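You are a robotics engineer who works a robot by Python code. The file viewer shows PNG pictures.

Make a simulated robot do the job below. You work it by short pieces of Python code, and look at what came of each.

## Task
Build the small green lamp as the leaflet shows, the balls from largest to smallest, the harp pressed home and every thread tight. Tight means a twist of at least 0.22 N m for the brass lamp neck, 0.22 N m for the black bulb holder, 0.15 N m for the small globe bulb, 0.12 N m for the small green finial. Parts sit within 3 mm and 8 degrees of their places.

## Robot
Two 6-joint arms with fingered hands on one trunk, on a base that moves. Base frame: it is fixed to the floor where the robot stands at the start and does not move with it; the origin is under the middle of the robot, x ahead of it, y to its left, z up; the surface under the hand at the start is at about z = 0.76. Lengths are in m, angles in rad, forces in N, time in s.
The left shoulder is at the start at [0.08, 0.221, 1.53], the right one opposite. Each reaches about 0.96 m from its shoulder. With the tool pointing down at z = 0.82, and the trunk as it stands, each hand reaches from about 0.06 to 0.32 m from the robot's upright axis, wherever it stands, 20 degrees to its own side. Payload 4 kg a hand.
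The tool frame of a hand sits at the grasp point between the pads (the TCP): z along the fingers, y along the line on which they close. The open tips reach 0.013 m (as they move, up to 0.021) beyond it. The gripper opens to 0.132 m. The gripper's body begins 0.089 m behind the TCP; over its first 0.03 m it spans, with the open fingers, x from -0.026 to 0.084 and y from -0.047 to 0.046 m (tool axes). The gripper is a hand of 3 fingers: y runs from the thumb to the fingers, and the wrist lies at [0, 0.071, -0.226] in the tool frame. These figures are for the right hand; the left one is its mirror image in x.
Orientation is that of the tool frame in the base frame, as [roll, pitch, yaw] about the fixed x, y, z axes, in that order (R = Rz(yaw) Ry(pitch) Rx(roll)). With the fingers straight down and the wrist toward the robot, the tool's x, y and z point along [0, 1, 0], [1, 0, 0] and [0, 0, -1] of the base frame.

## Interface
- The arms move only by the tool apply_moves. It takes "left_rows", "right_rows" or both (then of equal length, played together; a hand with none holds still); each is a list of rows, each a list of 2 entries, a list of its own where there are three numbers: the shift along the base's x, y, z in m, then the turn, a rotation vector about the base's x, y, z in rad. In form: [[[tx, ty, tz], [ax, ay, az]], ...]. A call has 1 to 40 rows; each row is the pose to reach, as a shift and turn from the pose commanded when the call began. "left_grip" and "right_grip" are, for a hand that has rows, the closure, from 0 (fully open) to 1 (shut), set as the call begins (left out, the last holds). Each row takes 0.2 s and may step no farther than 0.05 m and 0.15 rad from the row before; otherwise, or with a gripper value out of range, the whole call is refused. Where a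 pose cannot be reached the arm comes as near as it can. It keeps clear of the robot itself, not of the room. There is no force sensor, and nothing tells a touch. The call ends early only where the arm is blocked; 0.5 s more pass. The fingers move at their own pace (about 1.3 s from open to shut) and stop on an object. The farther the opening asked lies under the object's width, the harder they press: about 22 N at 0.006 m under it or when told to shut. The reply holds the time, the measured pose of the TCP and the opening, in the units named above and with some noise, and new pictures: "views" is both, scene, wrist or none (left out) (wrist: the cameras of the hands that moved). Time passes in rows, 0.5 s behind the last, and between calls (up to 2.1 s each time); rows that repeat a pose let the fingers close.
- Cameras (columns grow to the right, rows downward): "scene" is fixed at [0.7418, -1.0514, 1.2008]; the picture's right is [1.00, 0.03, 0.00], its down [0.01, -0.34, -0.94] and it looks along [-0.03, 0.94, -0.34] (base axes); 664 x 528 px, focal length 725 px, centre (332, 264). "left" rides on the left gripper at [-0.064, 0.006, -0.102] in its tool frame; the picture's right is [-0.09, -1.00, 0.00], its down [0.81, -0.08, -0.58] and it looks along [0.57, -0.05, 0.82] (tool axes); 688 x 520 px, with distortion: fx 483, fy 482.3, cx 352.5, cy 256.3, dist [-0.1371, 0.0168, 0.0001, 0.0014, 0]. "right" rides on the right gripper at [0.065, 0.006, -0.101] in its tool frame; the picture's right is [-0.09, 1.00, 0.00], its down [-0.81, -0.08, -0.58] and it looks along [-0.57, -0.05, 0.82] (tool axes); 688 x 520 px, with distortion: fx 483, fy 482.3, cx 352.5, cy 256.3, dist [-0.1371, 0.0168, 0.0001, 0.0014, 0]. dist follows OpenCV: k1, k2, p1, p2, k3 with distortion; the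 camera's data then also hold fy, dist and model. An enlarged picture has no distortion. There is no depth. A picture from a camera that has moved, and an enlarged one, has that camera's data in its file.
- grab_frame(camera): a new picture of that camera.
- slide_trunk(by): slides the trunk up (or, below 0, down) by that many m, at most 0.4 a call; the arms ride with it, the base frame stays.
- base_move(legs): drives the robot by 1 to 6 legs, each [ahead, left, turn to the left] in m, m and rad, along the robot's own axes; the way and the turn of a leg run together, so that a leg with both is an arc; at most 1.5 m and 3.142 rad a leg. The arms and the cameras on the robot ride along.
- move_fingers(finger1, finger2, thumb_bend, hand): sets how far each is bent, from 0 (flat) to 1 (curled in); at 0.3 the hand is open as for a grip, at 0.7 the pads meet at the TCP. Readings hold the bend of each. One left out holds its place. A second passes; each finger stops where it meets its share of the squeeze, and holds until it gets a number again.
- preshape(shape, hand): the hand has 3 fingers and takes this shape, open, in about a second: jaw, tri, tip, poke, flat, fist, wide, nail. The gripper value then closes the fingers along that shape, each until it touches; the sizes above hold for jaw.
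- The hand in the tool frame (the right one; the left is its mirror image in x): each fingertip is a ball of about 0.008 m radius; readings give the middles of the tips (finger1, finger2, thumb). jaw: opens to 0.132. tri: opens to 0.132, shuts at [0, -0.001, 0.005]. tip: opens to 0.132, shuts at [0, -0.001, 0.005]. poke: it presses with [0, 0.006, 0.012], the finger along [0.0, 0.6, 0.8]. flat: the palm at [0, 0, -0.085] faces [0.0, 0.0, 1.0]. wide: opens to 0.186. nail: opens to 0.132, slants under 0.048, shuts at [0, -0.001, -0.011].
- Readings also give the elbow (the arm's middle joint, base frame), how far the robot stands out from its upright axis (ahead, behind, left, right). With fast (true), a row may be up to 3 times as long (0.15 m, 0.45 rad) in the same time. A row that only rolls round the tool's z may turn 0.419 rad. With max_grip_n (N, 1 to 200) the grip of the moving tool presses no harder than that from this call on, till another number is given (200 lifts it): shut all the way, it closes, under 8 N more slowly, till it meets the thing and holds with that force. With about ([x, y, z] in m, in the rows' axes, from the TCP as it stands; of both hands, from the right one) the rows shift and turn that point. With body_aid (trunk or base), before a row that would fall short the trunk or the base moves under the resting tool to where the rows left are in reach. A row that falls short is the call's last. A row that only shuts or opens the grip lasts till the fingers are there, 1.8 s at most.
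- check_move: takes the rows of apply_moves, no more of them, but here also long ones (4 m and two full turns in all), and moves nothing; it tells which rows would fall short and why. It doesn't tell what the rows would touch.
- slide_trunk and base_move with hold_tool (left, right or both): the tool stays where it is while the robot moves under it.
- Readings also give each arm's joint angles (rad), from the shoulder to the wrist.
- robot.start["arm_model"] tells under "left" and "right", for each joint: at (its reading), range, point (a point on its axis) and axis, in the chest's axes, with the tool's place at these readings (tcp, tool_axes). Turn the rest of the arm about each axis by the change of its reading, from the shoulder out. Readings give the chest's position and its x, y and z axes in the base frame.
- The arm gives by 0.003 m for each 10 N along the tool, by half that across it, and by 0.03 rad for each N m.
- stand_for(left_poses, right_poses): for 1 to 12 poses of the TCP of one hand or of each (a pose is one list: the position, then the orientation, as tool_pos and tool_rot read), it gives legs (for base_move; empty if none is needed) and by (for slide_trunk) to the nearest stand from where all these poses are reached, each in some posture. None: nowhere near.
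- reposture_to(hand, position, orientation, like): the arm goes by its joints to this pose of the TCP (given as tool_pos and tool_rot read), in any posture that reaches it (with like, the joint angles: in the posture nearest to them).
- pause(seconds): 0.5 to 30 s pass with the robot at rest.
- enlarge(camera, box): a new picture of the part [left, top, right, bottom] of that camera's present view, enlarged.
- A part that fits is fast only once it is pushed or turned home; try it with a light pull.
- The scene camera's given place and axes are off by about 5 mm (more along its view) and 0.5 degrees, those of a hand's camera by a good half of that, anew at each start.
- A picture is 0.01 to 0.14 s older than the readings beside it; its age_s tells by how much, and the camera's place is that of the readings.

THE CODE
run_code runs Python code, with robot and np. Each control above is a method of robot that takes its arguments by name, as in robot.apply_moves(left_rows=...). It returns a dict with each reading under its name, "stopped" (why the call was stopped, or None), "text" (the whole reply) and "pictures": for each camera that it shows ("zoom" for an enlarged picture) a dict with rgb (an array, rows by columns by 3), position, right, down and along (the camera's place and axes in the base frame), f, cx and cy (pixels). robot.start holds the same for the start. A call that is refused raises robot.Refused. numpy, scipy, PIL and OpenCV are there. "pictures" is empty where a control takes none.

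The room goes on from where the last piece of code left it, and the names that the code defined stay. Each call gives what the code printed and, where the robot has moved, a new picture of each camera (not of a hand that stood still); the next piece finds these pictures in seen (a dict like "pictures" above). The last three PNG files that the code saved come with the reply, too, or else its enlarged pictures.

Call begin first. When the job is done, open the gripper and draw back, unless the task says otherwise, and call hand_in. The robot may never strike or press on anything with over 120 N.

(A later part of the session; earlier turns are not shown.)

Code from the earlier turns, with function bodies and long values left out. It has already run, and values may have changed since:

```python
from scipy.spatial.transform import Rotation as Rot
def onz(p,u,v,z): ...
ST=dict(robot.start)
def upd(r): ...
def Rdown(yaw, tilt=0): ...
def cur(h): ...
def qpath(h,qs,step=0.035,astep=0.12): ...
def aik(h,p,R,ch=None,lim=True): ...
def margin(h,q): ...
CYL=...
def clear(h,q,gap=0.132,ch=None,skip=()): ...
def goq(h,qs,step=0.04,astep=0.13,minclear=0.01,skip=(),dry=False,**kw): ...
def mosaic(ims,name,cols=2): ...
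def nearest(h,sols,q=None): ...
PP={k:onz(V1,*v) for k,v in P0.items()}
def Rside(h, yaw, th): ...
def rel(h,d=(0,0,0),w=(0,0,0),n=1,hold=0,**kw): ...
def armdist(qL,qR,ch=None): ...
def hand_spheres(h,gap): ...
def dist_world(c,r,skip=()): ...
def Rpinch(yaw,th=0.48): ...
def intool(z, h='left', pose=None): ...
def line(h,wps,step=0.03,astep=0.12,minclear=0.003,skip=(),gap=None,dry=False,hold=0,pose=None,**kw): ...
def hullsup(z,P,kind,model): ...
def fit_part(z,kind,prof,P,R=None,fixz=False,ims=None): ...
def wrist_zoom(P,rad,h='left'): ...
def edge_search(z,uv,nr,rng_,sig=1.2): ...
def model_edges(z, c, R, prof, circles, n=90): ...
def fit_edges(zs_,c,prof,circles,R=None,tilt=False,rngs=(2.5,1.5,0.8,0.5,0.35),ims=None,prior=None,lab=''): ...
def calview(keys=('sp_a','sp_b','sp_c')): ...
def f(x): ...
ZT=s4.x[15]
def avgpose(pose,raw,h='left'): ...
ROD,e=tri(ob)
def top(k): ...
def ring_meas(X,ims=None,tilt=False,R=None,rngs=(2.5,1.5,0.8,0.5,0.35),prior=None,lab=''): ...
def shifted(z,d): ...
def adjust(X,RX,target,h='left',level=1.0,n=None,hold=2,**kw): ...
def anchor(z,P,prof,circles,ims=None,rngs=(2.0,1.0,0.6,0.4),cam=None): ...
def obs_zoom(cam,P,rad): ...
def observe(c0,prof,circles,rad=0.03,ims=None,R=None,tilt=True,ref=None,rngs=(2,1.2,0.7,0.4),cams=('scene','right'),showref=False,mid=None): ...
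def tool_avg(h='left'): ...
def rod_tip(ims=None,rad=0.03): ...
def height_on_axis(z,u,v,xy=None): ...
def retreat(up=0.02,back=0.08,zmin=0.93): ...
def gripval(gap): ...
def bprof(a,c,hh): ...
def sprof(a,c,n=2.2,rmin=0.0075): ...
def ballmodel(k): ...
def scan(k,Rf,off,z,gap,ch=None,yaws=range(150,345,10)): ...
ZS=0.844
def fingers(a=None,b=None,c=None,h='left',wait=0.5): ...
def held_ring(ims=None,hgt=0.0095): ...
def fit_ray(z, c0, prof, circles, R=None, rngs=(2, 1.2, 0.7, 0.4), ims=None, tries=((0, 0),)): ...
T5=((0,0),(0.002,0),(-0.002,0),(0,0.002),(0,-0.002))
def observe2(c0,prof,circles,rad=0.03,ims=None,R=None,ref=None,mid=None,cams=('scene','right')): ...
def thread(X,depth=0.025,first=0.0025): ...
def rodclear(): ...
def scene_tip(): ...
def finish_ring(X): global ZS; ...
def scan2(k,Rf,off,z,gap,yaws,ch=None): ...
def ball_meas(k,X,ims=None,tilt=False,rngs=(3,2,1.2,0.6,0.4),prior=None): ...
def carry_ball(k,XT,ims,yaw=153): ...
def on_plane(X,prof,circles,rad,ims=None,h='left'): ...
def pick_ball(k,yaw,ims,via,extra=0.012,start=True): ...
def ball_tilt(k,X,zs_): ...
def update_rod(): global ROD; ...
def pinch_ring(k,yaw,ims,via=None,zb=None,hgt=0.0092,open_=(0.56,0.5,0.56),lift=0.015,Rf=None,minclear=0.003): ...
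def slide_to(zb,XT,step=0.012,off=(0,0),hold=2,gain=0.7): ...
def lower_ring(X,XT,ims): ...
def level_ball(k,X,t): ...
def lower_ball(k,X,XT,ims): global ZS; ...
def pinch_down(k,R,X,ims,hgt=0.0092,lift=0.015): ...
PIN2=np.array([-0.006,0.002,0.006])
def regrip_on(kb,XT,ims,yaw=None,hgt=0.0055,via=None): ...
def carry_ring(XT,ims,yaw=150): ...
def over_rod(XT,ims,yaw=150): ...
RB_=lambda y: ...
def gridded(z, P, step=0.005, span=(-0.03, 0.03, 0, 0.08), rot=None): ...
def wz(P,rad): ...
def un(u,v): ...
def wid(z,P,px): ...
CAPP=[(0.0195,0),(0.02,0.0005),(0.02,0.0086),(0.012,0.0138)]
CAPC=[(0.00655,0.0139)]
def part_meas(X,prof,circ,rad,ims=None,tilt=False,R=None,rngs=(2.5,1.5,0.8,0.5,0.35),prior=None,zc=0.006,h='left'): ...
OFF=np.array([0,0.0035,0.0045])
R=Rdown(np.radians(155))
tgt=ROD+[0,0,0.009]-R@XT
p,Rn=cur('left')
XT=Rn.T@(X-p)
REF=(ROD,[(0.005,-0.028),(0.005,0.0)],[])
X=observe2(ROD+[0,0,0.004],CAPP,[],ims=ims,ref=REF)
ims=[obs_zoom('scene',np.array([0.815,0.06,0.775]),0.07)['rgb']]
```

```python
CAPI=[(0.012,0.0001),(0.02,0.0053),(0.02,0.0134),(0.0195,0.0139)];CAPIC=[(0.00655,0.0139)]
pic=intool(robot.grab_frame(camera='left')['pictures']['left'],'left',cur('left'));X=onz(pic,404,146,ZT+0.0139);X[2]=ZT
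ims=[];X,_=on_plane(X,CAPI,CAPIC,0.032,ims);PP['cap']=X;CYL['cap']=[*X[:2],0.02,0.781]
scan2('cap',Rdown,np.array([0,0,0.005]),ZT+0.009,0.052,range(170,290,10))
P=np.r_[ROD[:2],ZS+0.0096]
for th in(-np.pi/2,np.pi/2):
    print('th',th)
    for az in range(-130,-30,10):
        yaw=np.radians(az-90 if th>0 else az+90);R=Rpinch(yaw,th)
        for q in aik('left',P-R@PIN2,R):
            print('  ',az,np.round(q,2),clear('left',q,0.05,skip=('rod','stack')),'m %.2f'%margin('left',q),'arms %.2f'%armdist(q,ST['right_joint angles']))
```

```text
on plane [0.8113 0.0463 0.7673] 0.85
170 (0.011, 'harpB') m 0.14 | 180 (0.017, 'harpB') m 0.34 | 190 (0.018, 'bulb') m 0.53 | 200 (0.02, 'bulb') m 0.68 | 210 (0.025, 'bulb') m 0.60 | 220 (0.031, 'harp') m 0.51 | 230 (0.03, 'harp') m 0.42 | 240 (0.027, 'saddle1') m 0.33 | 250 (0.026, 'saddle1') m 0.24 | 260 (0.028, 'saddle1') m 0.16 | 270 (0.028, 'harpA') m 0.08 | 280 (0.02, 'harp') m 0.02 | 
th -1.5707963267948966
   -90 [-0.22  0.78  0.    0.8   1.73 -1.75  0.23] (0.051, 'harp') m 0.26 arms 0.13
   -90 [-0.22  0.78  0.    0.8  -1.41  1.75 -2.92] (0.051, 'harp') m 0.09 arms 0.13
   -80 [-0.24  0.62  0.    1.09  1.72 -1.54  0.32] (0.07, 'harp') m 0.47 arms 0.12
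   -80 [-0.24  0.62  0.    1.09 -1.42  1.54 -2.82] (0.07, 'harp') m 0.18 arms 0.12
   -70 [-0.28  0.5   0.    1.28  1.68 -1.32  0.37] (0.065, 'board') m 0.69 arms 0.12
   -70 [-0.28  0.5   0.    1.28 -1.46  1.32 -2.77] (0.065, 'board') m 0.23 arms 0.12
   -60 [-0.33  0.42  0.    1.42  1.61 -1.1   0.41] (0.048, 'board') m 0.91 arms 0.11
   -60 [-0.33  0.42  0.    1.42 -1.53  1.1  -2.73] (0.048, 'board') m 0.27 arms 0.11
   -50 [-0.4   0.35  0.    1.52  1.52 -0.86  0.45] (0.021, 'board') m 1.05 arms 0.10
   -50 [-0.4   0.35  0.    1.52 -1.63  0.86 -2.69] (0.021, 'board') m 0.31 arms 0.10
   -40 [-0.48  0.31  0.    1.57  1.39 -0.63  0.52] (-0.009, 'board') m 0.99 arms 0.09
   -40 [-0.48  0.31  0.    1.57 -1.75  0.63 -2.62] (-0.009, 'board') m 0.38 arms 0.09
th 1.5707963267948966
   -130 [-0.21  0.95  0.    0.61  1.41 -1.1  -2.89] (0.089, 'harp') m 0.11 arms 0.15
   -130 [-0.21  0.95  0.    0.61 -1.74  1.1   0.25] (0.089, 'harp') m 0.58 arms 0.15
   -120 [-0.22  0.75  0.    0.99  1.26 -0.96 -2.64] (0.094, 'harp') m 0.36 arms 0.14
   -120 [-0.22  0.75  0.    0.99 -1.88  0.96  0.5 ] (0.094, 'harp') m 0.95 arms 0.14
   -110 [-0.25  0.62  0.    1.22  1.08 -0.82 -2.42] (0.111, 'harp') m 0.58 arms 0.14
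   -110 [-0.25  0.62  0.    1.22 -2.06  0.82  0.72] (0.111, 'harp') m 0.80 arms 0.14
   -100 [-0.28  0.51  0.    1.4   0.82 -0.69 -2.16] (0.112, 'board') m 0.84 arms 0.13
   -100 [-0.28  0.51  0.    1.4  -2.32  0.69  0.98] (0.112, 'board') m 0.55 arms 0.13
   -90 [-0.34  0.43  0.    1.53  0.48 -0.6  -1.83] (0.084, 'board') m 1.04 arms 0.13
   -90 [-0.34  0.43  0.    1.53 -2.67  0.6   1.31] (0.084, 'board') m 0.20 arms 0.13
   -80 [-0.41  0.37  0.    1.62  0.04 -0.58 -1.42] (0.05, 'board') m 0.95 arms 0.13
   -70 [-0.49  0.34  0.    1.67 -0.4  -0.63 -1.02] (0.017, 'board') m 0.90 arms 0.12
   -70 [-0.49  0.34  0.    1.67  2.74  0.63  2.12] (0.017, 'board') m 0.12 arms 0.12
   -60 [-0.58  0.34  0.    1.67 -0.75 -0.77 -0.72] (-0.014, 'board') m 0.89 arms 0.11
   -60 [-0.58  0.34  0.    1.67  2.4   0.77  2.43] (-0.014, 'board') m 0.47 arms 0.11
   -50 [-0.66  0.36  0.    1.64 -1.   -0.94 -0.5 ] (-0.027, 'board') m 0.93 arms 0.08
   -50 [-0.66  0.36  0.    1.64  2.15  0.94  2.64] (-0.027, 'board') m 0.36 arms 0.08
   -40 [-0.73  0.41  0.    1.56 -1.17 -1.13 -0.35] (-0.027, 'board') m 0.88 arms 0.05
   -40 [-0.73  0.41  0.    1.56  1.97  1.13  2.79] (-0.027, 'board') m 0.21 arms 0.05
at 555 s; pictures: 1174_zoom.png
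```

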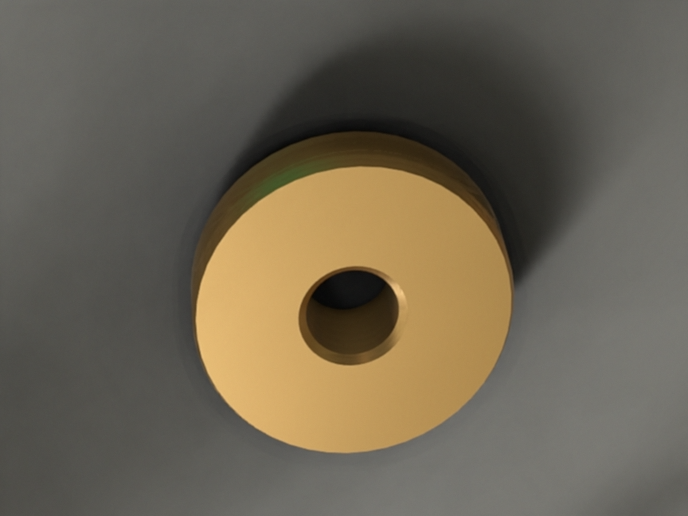

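```python
import time
a=robot.grab_frame(camera='scene')['pictures']['scene'];b=robot.grab_frame(camera='left')['pictures']['left'];c=robot.grab_frame(camera='right')['pictures']['right']
mosaic([a['rgb'],b['rgb'],c['rgb']],'m1.png',2)
for y in range(180,260,10):
    R=Rdown(np.radians(y));p=np.r_[PP['cap'][:2],ZT+0.0095]-R@OFF
    print(y,[(q.round(2),clear('left',q,0.06,skip=('cap','table'))) for q in aik('left',p,R) if q[5]<0 and q[6]<0])
for y in range(120,200,10):
    R=Rdown(np.radians(y));p=np.r_[ROD[:2],ZS+0.0095]-R@OFF
    print(y,[(q.round(2),clear('left',q,0.06,skip=('cap','rod','stack'))) for q in aik('left',p,R) if q[5]<0 and q[6]<0])
```

```text
180 [(array([-0.18,  0.4 ,  0.  ,  1.41, -0.31, -1.19, -2.66]), (0.015, 'harpB'))]
190 [(array([-0.19,  0.42,  0.  ,  1.38, -0.42, -1.25, -2.47]), (0.014, 'bulb'))]
200 [(array([-0.21,  0.44,  0.  ,  1.35, -0.52, -1.32, -2.29]), (0.016, 'bulb'))]
210 [(array([-0.22,  0.47,  0.  ,  1.3 , -0.59, -1.4 , -2.12]), (0.022, 'bulb'))]
220 [(array([-0.23,  0.5 ,  0.  ,  1.25, -0.65, -1.49, -1.97]), (0.03, 'harp'))]
230 [(array([-0.24,  0.54,  0.  ,  1.2 , -0.68, -1.58, -1.81]), (0.026, 'saddle1'))]
240 [(array([-0.24,  0.58,  0.  ,  1.13, -0.7 , -1.68, -1.66]), (0.022, 'saddle1'))]
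250 [(array([-0.24,  0.62,  0.  ,  1.06, -0.7 , -1.77, -1.51]), (0.021, 'saddle1'))]
120 []
130 []
140 []
150 [(array([-0.58,  1.05,  0.  ,  1.02, -0.22, -1.41, -2.84]), (0.1, 'board'))]
160 [(array([-0.59,  1.07,  0.  ,  0.99, -0.33, -1.44, -2.68]), (0.101, 'board'))]
170 [(array([-0.61,  1.09,  0.  ,  0.94, -0.44, -1.47, -2.51]), (0.105, 'board'))]
180 [(array([-0.62,  1.13,  0.  ,  0.87, -0.53, -1.52, -2.34]), (0.111, 'board'))]
190 [(array([-0.63,  1.17,  0.  ,  0.78, -0.6 , -1.57, -2.17]), (0.12, 'board'))]
at 555 s; pictures: m1.png
```

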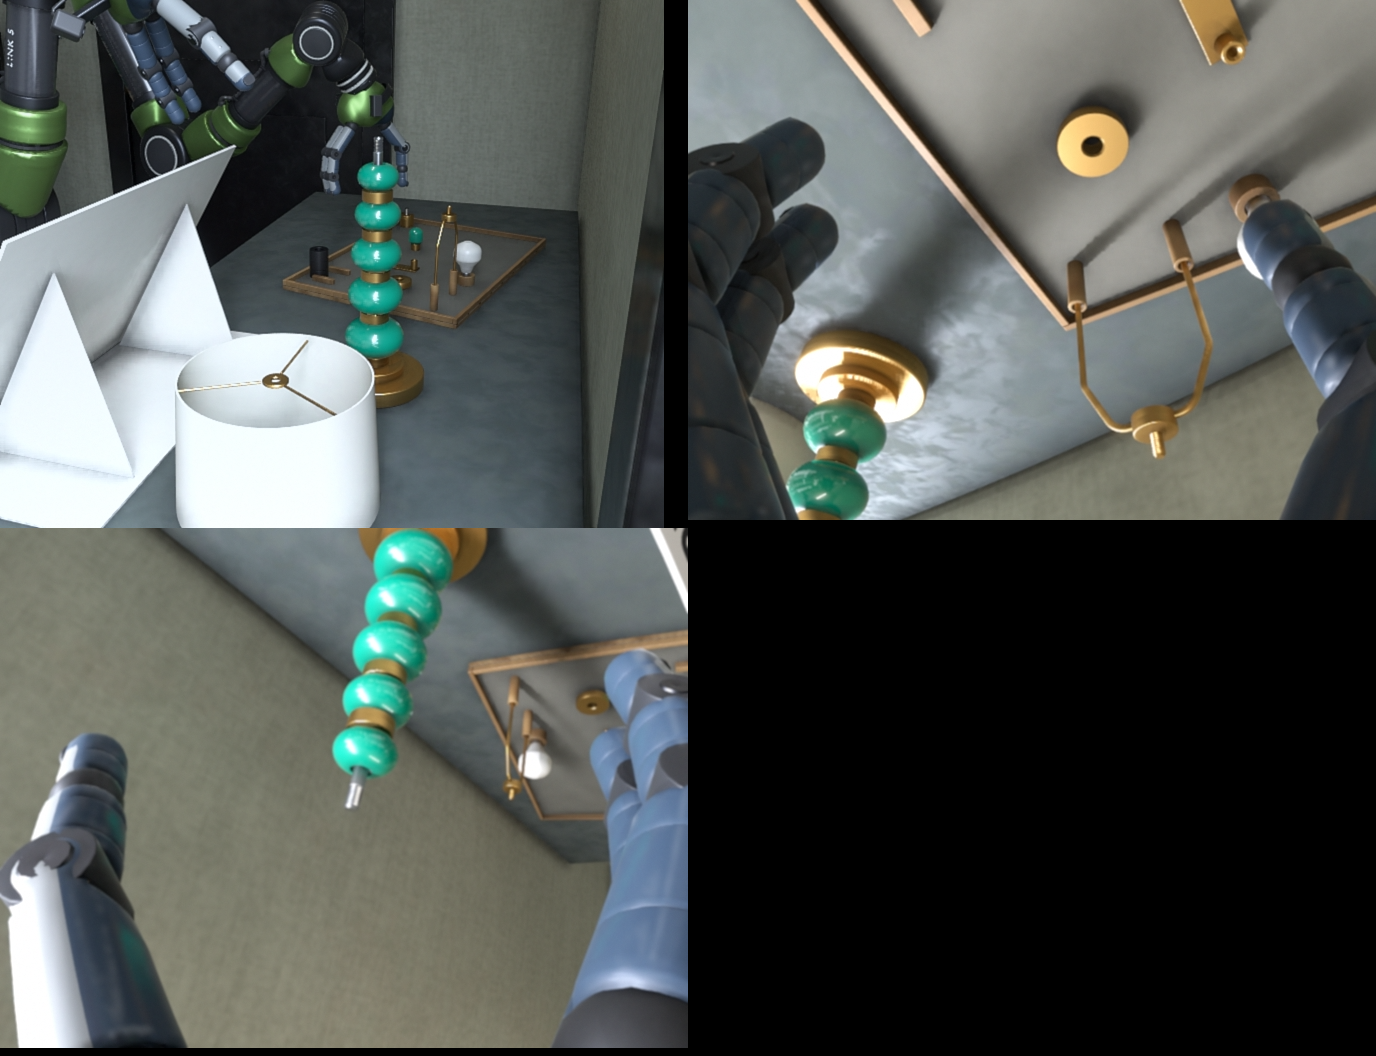

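```python
R=Rdown(np.radians(220));X=PP['cap'].copy()
p=np.r_[X[:2],ZT+0.0095]-R@OFF
p0,R0=cur('left')
line('left',[(p+[0,0,0.15],R)],grip=gripval(0.06),gap=0.106,hold=1)
line('left',[(p+[0,0,0.03],R)],hold=2,step=0.02)
print(ST['left_fingertips'])
ims=[];X,RX=part_meas(X,CAPI,CAPIC,0.035,ims,prior=[10,10,1e4]);mosaic(ims,'m1.png',1)
```

```text
line 3 clear (0.077, 'harpB2') margin 0.22 arms 0.272
line 7 clear (0.022, 'cap') margin 0.26 arms 0.268
[[-0.0118, 0.0374, 0.0059], [0.0112, 0.037, 0.0056], [0.0, -0.0387, 0.0041]]
part [0.812  0.0464 0.768 ] [-0.  0.  1.] [0.84]
at 558 s; pictures: scene, left, m1.png
```

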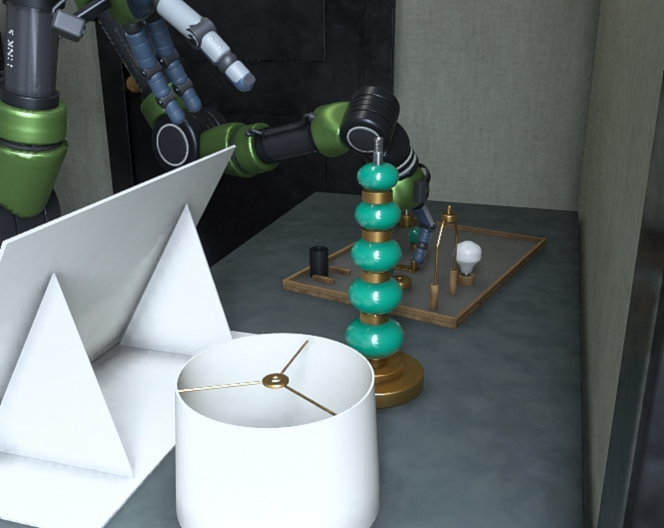

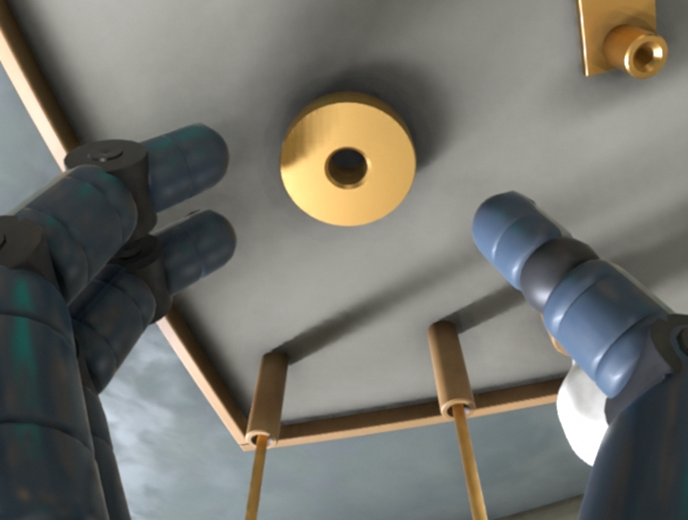

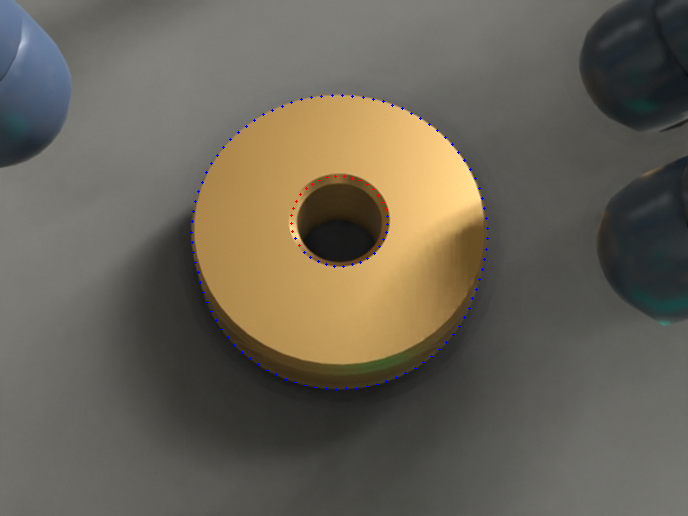

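```python
p0,R0=cur('left')
p=X+[0,0,0.0098]-R@np.array([0,0.001,0.005])
line('left',[(p,R)],hold=2,step=0.01,skip=('cap','table'))
ims=[];X,RX=part_meas(X,CAPI,CAPIC,0.035,ims,prior=[10,10,1e4])
p0,R0=cur('left');print('in tool',(R0.T@(X+[0,0,0.0096]-p0)*1000).round(1))
mosaic(ims,'m1.png',1)
```

```text
line 3 clear (0.03, 'harp') margin 0.46 arms 0.275
part [0.8118 0.045  0.7666] [-0.  0.  1.] [0.85]
in tool [0.9 0.7 4.9]
at 559 s; pictures: scene, left, m1.png
```

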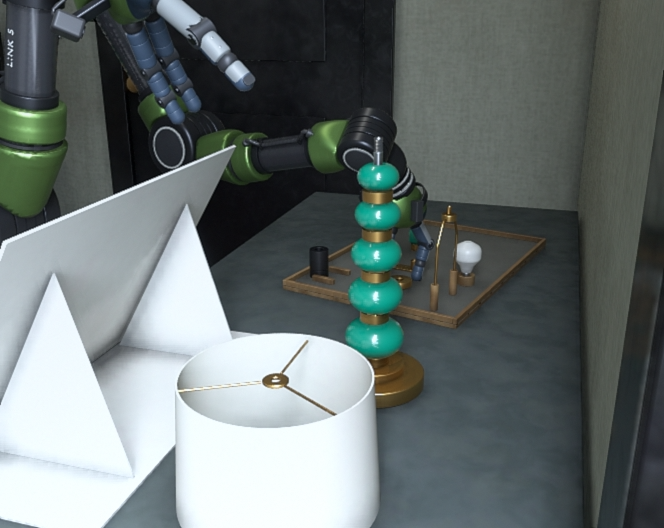

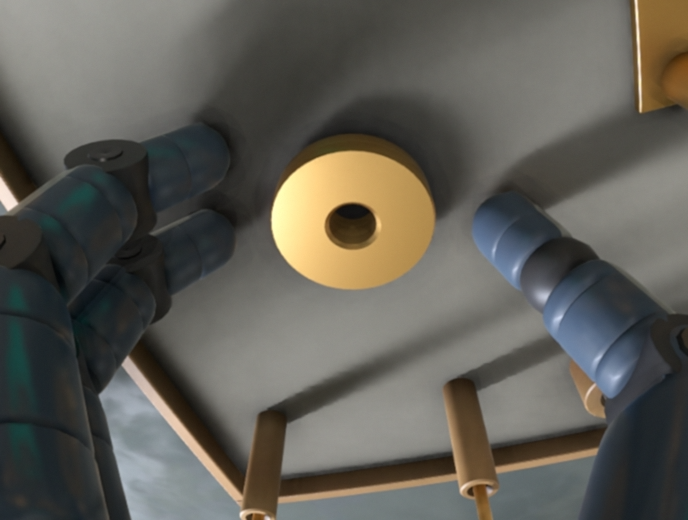

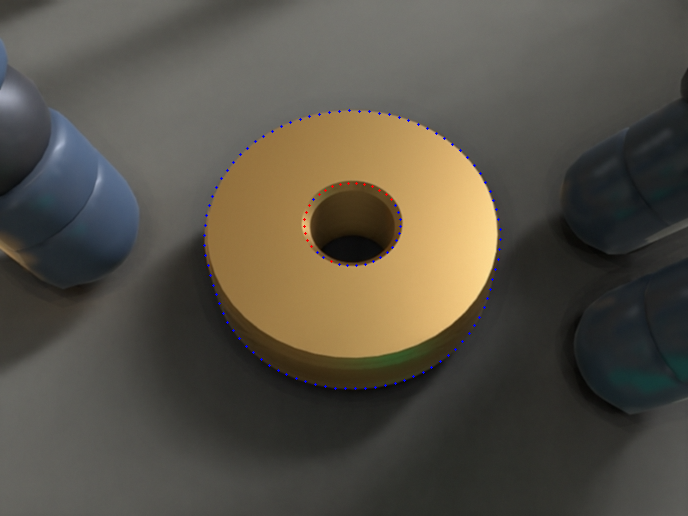

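```python
rel('left',hold=6,grip=1.0,max_grip_n=10)
print(ST['left_finger_gap'],ST['left_fingertips'])
p0,R0=cur('left');XT=R0.T@(X-p0)
rel('left',[0,0,0.024],n=4,hold=1)
p0,R0=cur('left');ims=[];X,RX=part_meas(p0+R0@XT,CAPI,CAPIC,0.035,ims,tilt=True);XT=R0.T@(X-p0);print('in tool',(XT*1000).round(1),ST['left_finger_gap'],ST['left_fingertips'])
mosaic(ims,'m1.png',1)
```

```text
0.034 [[-0.0116, 0.0247, 0.0052], [0.0118, 0.0251, 0.0061], [0.0, -0.0251, 0.0042]]
part [0.8125 0.0441 0.7898] [-0.0082 -0.0189  0.9998] [0.79]
in tool [ 1.   1.7 14.7] 0.034 [[-0.0116, 0.0247, 0.0052], [0.0118, 0.0251, 0.0061], [0.0, -0.0251, 0.0042]]
at 563 s; pictures: scene, left, m1.png
```

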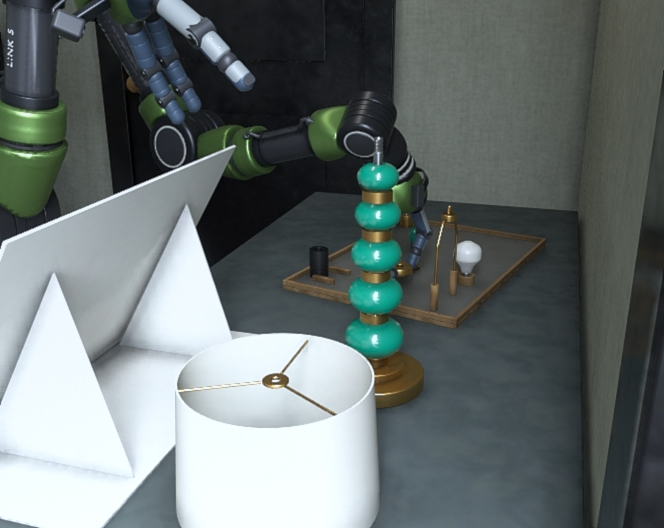

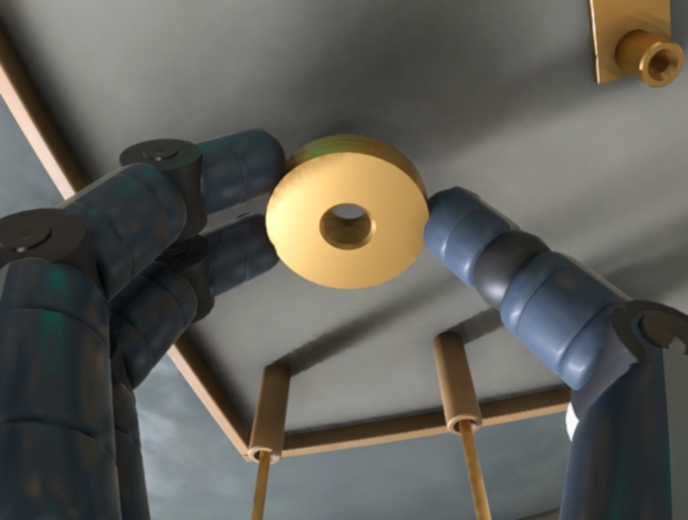

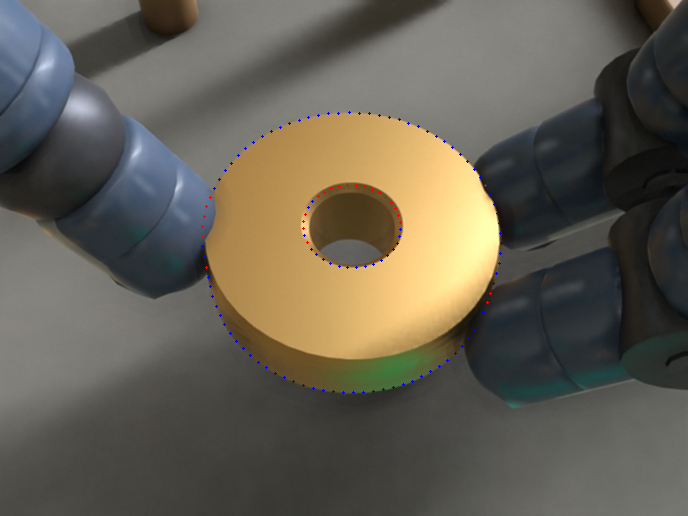

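```python
CYL.pop('cap',None)
p0,R0=cur('left');R1=Rdown(np.radians(165))
pt=ROD+[0,0,0.02]-R1@XT
line('left',[(p0+[0,0,0.08],R0),(np.r_[p0[0]-0.02,p0[1]-0.02,1.05],Rdown(np.radians(200))),(pt+[0,0.1,0.02],Rdown(np.radians(175))),(pt+[0,0,0.005],R1)],step=0.02,astep=0.08,hold=1,minclear=0.015)
assert ST['left_finger_gap']>0.03
p0,R0=cur('left');ims=[];X,RX=part_meas(p0+R0@XT,CAPI,CAPIC,0.035,ims,tilt=True);XT=R0.T@(X-p0);print('in tool',(XT*1000).round(1),ST['left_finger_gap'])
update_rod()
mosaic(ims,'m1.png',1)
```

```text
line 29 clear (0.033, 'rod') margin 0.10 arms 0.113
part [ 0.7623 -0.2561  1.0833] [-0.0118 -0.0038  0.9999] [0.91]
in tool [ 1.1  1.5 14.5] 0.0341
rod moved [0.   0.01 0.  ] 0.79
at 570 s; pictures: scene, left, m1.png
```

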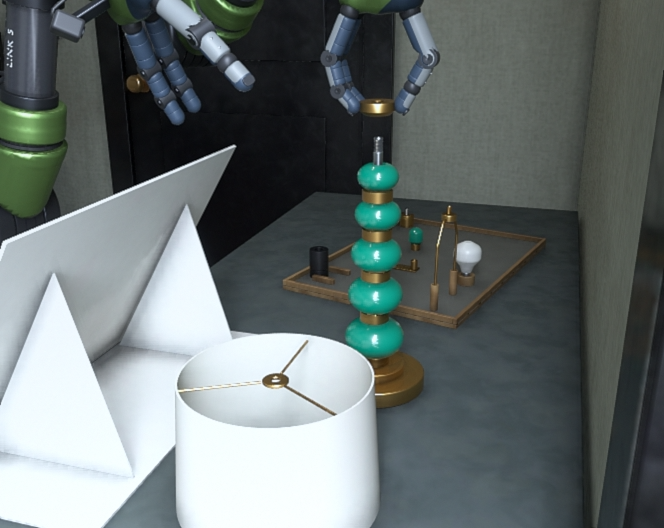

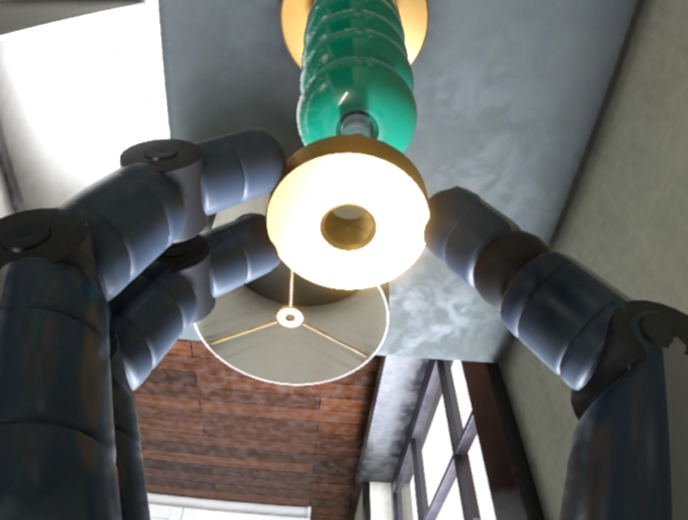

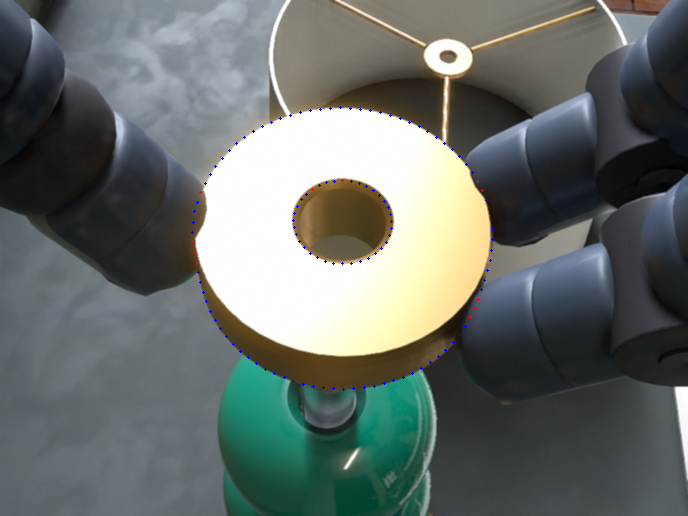

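```python
adjust(X,RX,ROD+[0,0,0.004])
p0,R0=cur('left');ims=[]
X=observe2(p0+R0@XT,CAPI,[],0.035,ims,ref=REF)
print((p0+R0@XT-ROD)*1000);mosaic(ims,'m1.png',2)
```

```text
scene anchor 0.06 [0.67]; right anchor -0.20 [0.64]; part - ref [2.79 0.91 5.32] z2 2.2 [0.58, 0.51]
[ 1.0762 -0.0282  3.6497]
at 571 s; pictures: scene, left, m1.png
```

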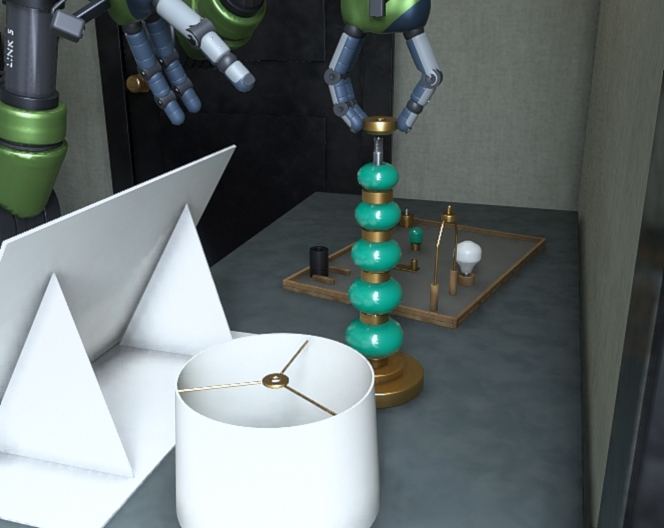

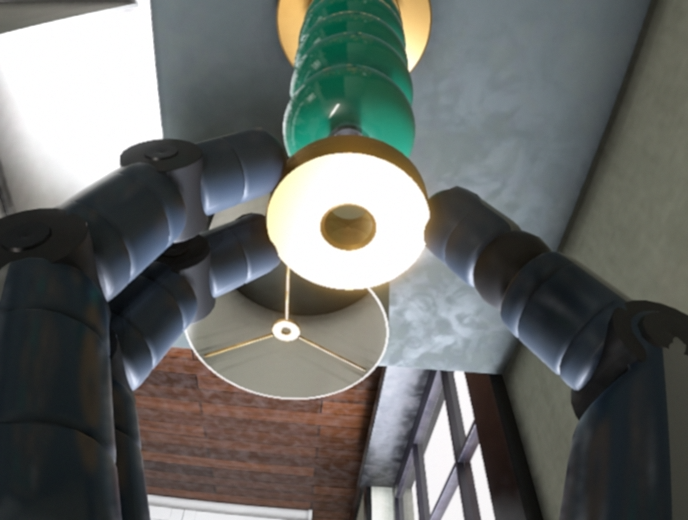

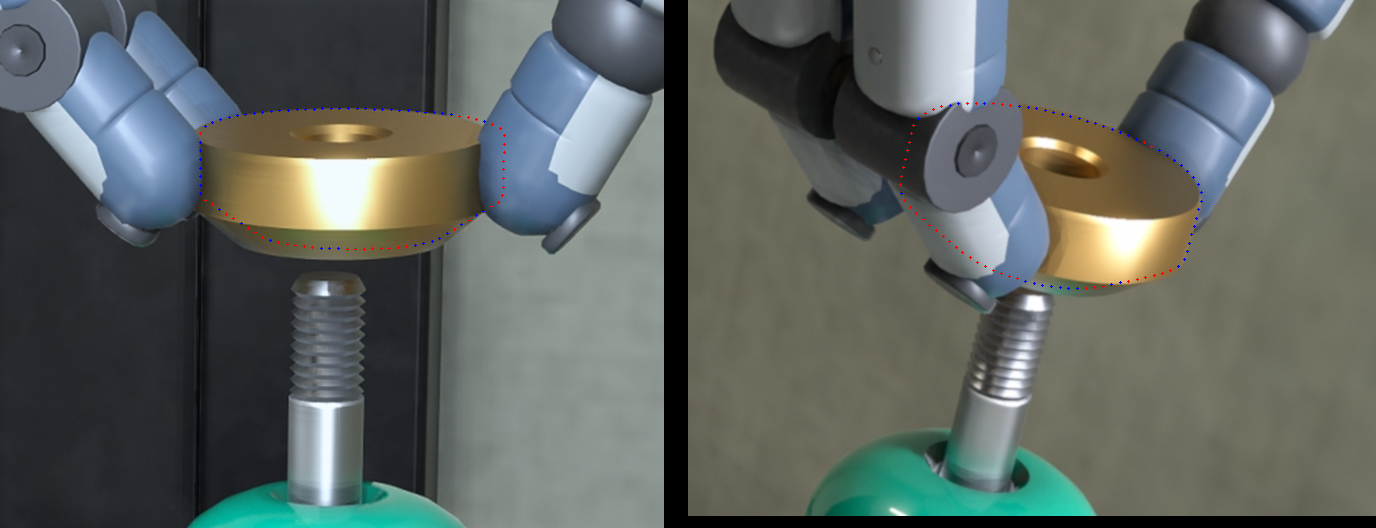

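```python
CAPI=[(0.014,0.0001),(0.02,0.0040),(0.02,0.0137),(0.0198,0.0139)];CAPIC=[(0.0068,0.0139)]
ims=[]
X=observe2(ROD+[0.0017,0,0.004],CAPI,CAPIC+[(0.0199,0.0139)],0.035,ims,ref=REF)
pa,Ra=tool_avg();print((pa+Ra@XT-ROD)*1000);mosaic(ims,'m1.png',2)
```

```text
scene anchor 0.06 [0.69]; right anchor -0.15 [0.73]; part - ref [1.6  0.4  5.09] z2 2.6 [0.57, 0.56]
[1.6242 0.61   4.8779]
at 571 s; pictures: m1.png
```

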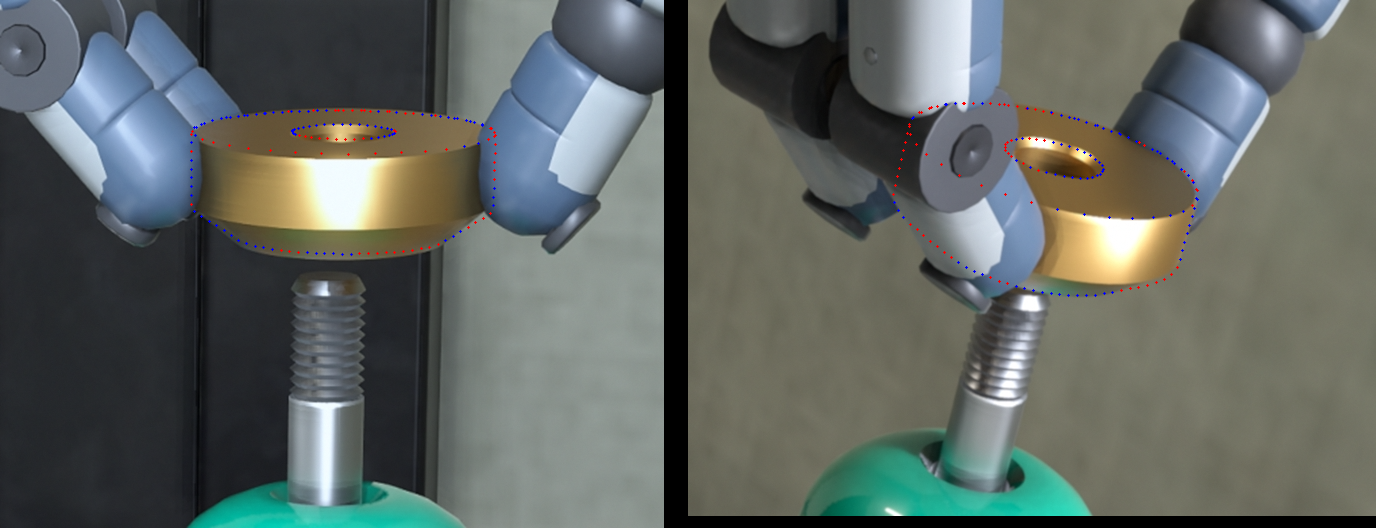

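```python
CAPI=[(0.014,-0.0005),(0.02,0.0040),(0.02,0.0137),(0.0198,0.0139)]
rel('left',[-0.0016,-0.0005,-0.001],hold=2)
ims=[]
X=observe2(ROD+[0.0,0,0.004],CAPI,CAPIC+[(0.0199,0.0139)],0.035,ims,ref=REF)
pa,Ra=tool_avg();print((pa+Ra@XT-ROD)*1000);mosaic(ims,'m1.png',2)
```

```text
scene anchor 0.06 [0.66]; right anchor -0.34 [0.7]; part - ref [ 0.22 -0.64  3.46] z2 1.2 [0.57, 0.54]
[ 0.4242 -1.04    3.4779]
at 572 s; pictures: scene, m1.png
```

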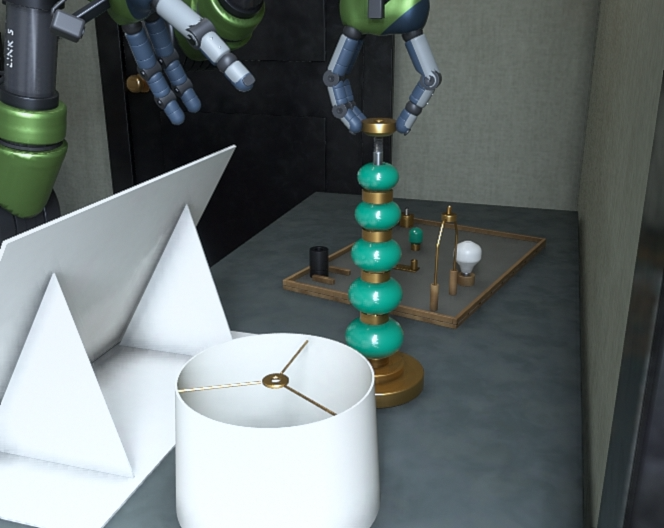

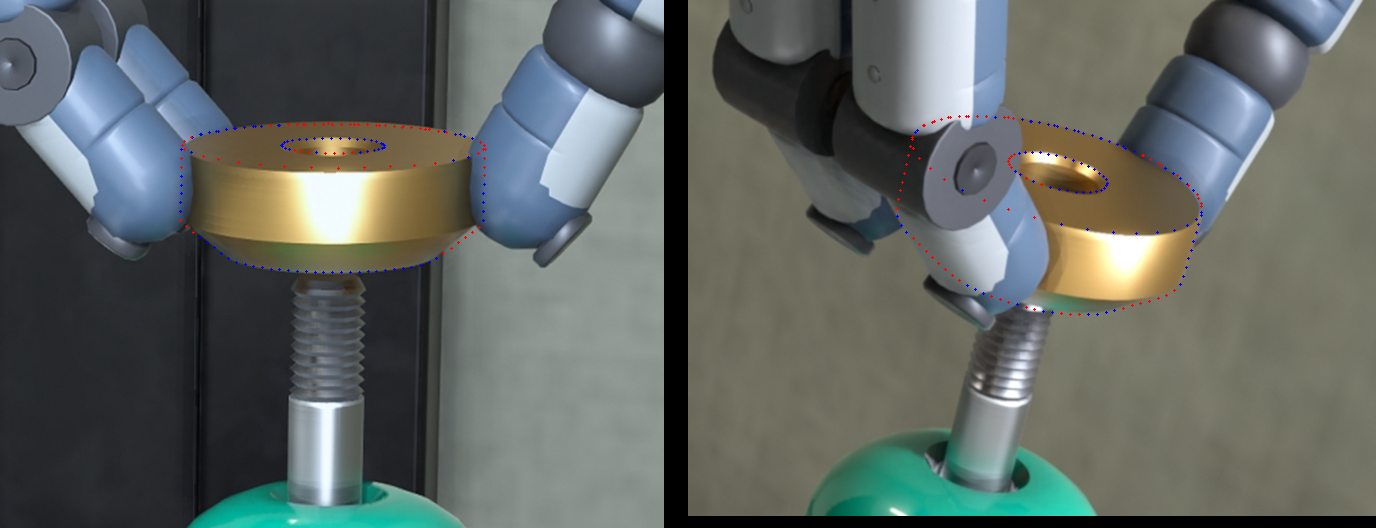

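```python
X=thread(X,depth=0.017,first=0.002)
ims=[];z=obs_zoom('scene',ROD-[0,0,0.01],0.035);ims.append(z['rgb'])
pa,Ra=tool_avg();print((pa+Ra@XT-ROD)*1000,ST['left_finger_gap']);
X,RX=part_meas(pa+Ra@XT,CAPI,CAPIC,0.035,ims,tilt=True);p0,R0=cur('left');print((R0.T@(X-p0)*1000).round(1))
mosaic(ims,'m1.png',2)
```

```text
None
[ -0.4758   0.51   -16.5721] 0.0342
part [ 0.7638 -0.2596  1.042 ] [-0.0085 -0.0226  0.9997] [0.94]
[ 1.6  1.3 15.4]
at 574 s; pictures: scene, left, m1.png
```

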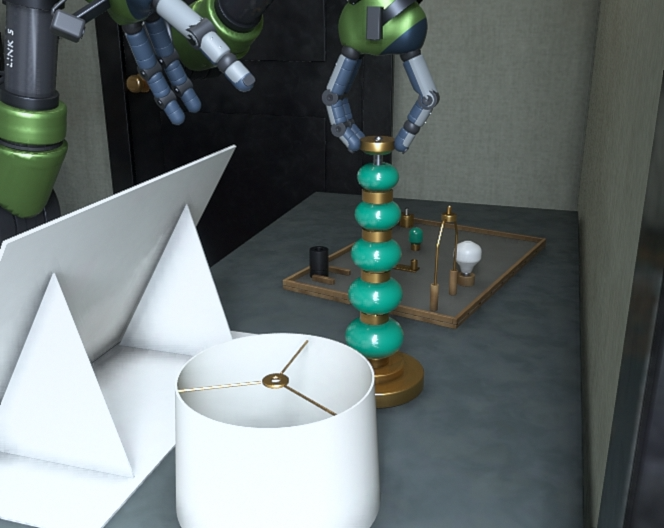

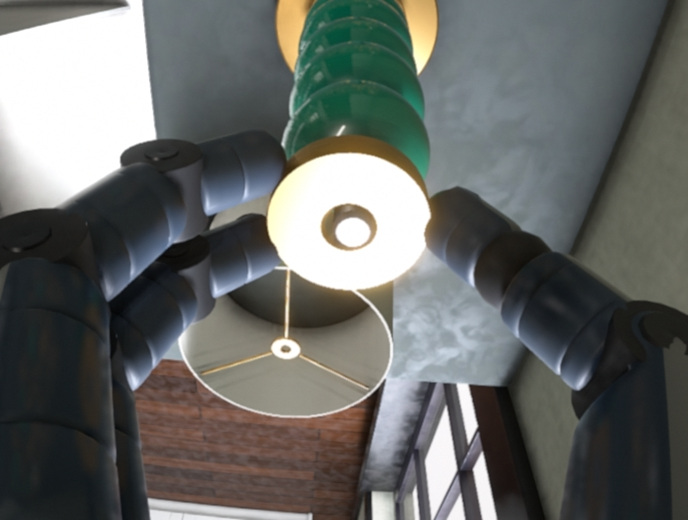

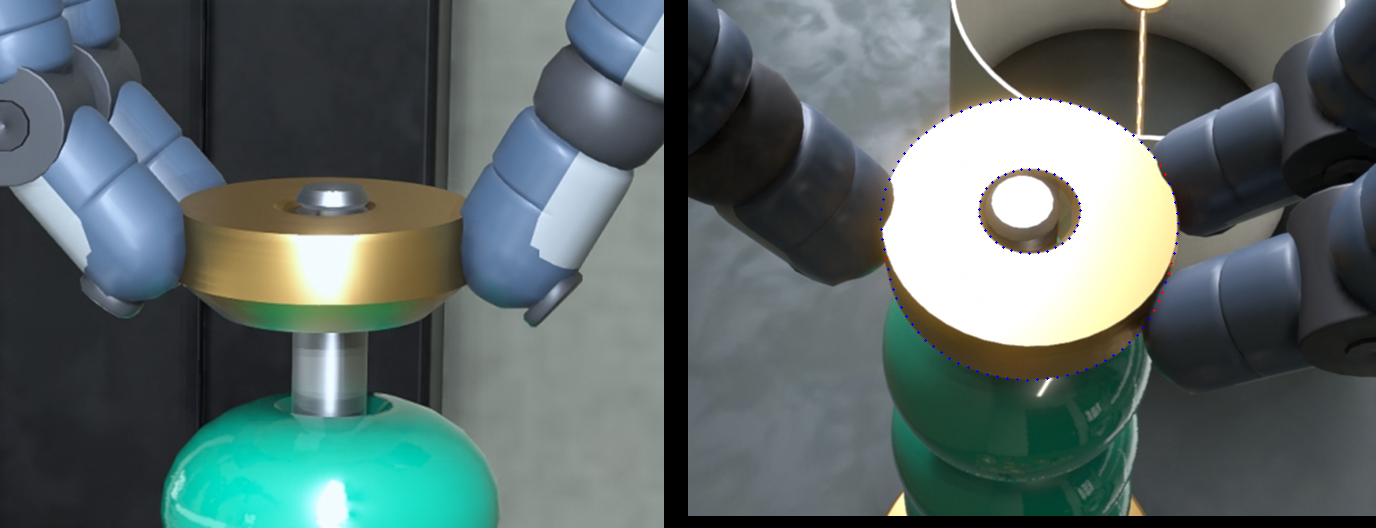

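```python
rel('left',[0.0002,0,-(X[2]-ZS-0.0012)],n=3,hold=1)
rel('left',hold=3,grip=gripval(0.07))
rel('left',[0,0,0.06],n=4,hold=1)
update_rod()
ims=[];z=obs_zoom('scene',ROD-[0,0,0.015],0.035)
x,g=fit_ray(z,np.r_[ROD[:2],ZS],CAPI,CAPIC,ims=ims,tries=T5);print((x-np.r_[ROD[:2],ZS])*1000,g)
mosaic(ims,'m1.png',1)
for az in (-60,-70,-80,-90,-100,-110):
  for th in (-1,1):
    R=Rpinch(np.radians(az-90*th),th*np.pi/2);p=np.r_[ROD[:2],ZS+0.009]-R@np.array([-0.006,0.0033,0.006])
    print(az,th,[(q.round(2).tolist(),clear('left',q,0.07,skip=('rod','stack')),round(margin('left',q),2)) for q in aik('left',p,R)])
```

```text
rod moved [ 0.03 -0.56  0.  ] 0.67
[-0.102   0.0174  0.0582] 0.71
-60 -1 [([-0.33, 0.41, 0.0, 1.43, 1.61, -1.09, 0.41], (0.047, 'board'), np.float64(0.91)), ([-0.33, 0.41, 0.0, 1.43, -1.53, 1.09, -2.73], (0.047, 'board'), np.float64(0.27))]
-60 1 [([-0.57, 0.34, 0.0, 1.67, -0.74, -0.76, -0.71], (-0.014, 'board'), np.float64(0.89)), ([-0.57, 0.34, 0.0, 1.67, 2.4, 0.76, 2.43], (-0.014, 'board'), np.float64(0.47))]
-70 -1 [([-0.28, 0.5, 0.0, 1.29, 1.68, -1.32, 0.37], (0.064, 'board'), np.float64(0.69)), ([-0.28, 0.5, 0.0, 1.29, -1.46, 1.32, -2.77], (0.064, 'board'), np.float64(0.23))]
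-70 1 [([-0.49, 0.34, 0.0, 1.66, -0.4, -0.63, -1.02], (0.017, 'board'), np.float64(0.9)), ([-0.49, 0.34, 0.0, 1.66, 2.75, 0.63, 2.12], (0.017, 'board'), np.float64(0.12))]
-80 -1 [([-0.24, 0.62, 0.0, 1.09, 1.72, -1.54, 0.32], (0.071, 'harp'), np.float64(0.47)), ([-0.24, 0.62, 0.0, 1.09, -1.42, 1.54, -2.82], (0.071, 'harp'), np.float64(0.18))]
-80 1 [([-0.41, 0.37, 0.0, 1.61, 0.04, -0.57, -1.42], (0.05, 'board'), np.float64(0.95))]
-90 -1 [([-0.22, 0.77, 0.0, 0.82, 1.73, -1.75, 0.23], (0.051, 'harp'), np.float64(0.26)), ([-0.22, 0.77, 0.0, 0.82, -1.41, 1.75, -2.91], (0.051, 'harp'), np.float64(0.09))]
-90 1 [([-0.34, 0.43, 0.0, 1.53, 0.48, -0.6, -1.83], (0.084, 'board'), np.float64(1.04)), ([-0.34, 0.43, 0.0, 1.53, -2.66, 0.6, 1.31], (0.084, 'board'), np.float64(0.2))]
-100 -1 []
-100 1 [([-0.28, 0.51, 0.0, 1.39, 0.83, -0.69, -2.17], (0.112, 'board'), np.float64(0.83)), ([-0.28, 0.51, 0.0, 1.39, -2.31, 0.69, 0.97], (0.112, 'board'), np.float64(0.55))]
-110 -1 []
-110 1 [([-0.24, 0.62, 0.0, 1.22, 1.08, -0.82, -2.42], (0.109, 'harp'), np.float64(0.58)), ([-0.24, 0.62, 0.0, 1.22, -2.06, 0.82, 0.72], (0.109, 'harp'), np.float64(0.8))]
at 578 s; pictures: scene, left, m1.png
```

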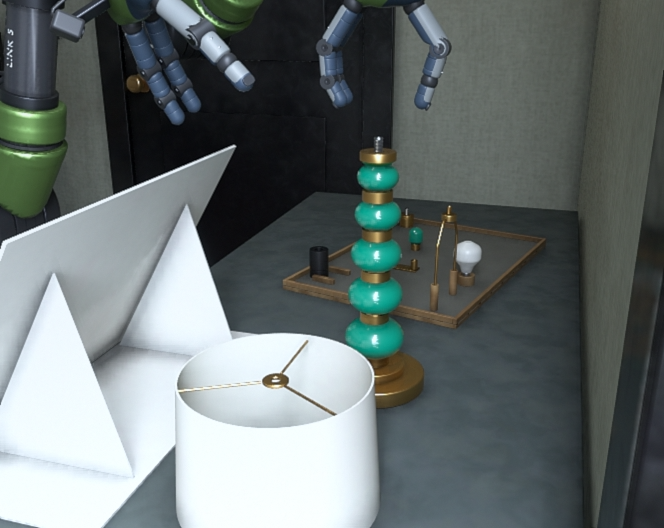

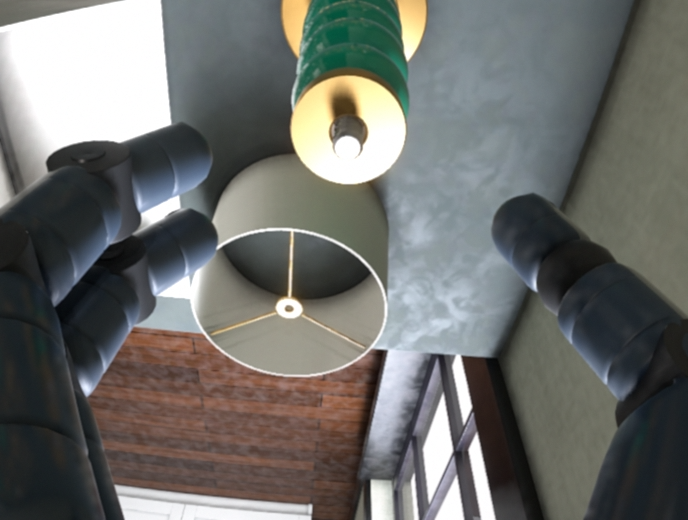

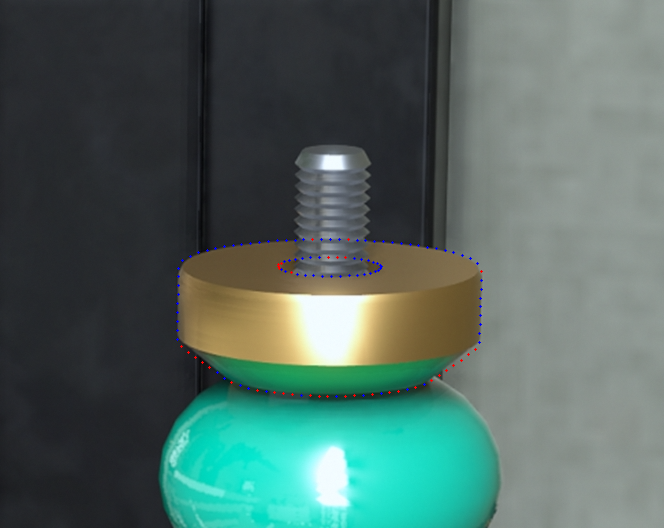

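```python
ROD[1]+=0.0003
PIN3=np.array([-0.006,0.0025,0.006])
CYL['cap']=[ROD[0],ROD[1],0.02,ZS+0.014]
R=Rpinch(np.radians(-72+90),-np.pi/2);pc=np.r_[ROD[:2],ZS+0.009];p=pc-R@PIN3
print(R.round(2))
qs=[q for q in aik('left',p-R[:,2]*0.07+[0,0,0.01],R) if q[5]<0][0]
p0,R0=cur('left')
qm=nearest('left',aik('left',p0+[0.0,0.12,0.04],Rdown(np.radians(185))))
print(qm,qs)
Q=qpath('left',[qm,qs],0.04,0.13);print(min(armdist(q,ST['right_joint angles']) for q in Q))
goq('left',[qm,qs],dry=True)
```

```text
[[-0.23  0.92  0.31]
 [-0.07  0.3  -0.95]
 [-0.97 -0.24 -0.  ]]
[-0.5025  1.0453  0.      1.385  -0.5426 -1.8869 -2.587 ] [-0.1804  0.3798  0.      1.5042  1.6904 -1.436   0.4834]
0.10503602023114969
rows 39 clear (-0.009, 'cap') margin 0.12
at 578 s; pictures: none, as the robot has not moved
```

```python
qs2=[q for q in aik('left',p-R[:,2]*0.17+[0,0,0.05],R) if q[5]<0][0]
qm=nearest('left',aik('left',p0+[0.02,0.2,0.02],Rdown(np.radians(195))))
print(qm,qs2)
Q=qpath('left',[qm,qs2,qs],0.04,0.13);print(min(armdist(q,ST['right_joint angles']) for q in Q))
goq('left',[qm,qs2,qs],dry=True)
```

```text
[-0.39    0.9485  0.      1.5321 -0.5884 -1.9506 -2.5806] [-0.02    0.2461  0.      1.8209  1.7388 -1.5563  0.6857]
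0.1332863846930577
rows 43 clear (0.037, 'stack') margin 0.056
at 578 s; pictures: none, as the robot has not moved
```

```python
goq('left',[qm,qs2,qs])
fingers(0.47,0.40,0.47)
p1,R1=cur('left');print(Rot.from_matrix(R1@R.T).as_rotvec())
ims=[];X,RX=part_meas(np.r_[ROD[:2],ZS],CAPI,CAPIC,0.04,ims);print((X-np.r_[ROD[:2],ZS])*1000);mosaic(ims,'m1.png',1)
```

```text
rows 43 clear (0.037, 'stack') margin 0.056
left pos [ 0.7414 -0.1904  1.0397] rot [-1.545  1.33  -2.81 ] gap 0.0691 q [-0.183  0.382  0.     1.497  1.696 -1.44   0.475] t 588.4
tips [[-11.9, 45.6, 5.0], [11.9, 56.6, 5.3], [0.5, -47.6, 3.4]] [0.47, 0.4, 0.48]
[-0.0018  0.0011 -0.0082]
part [ 0.7665 -0.2613  1.028 ] [ 0. -0.  1.] [0.83]
[ 2.2749 -2.7151 -1.1299]
at 590 s; pictures: scene, left, m1.png
```

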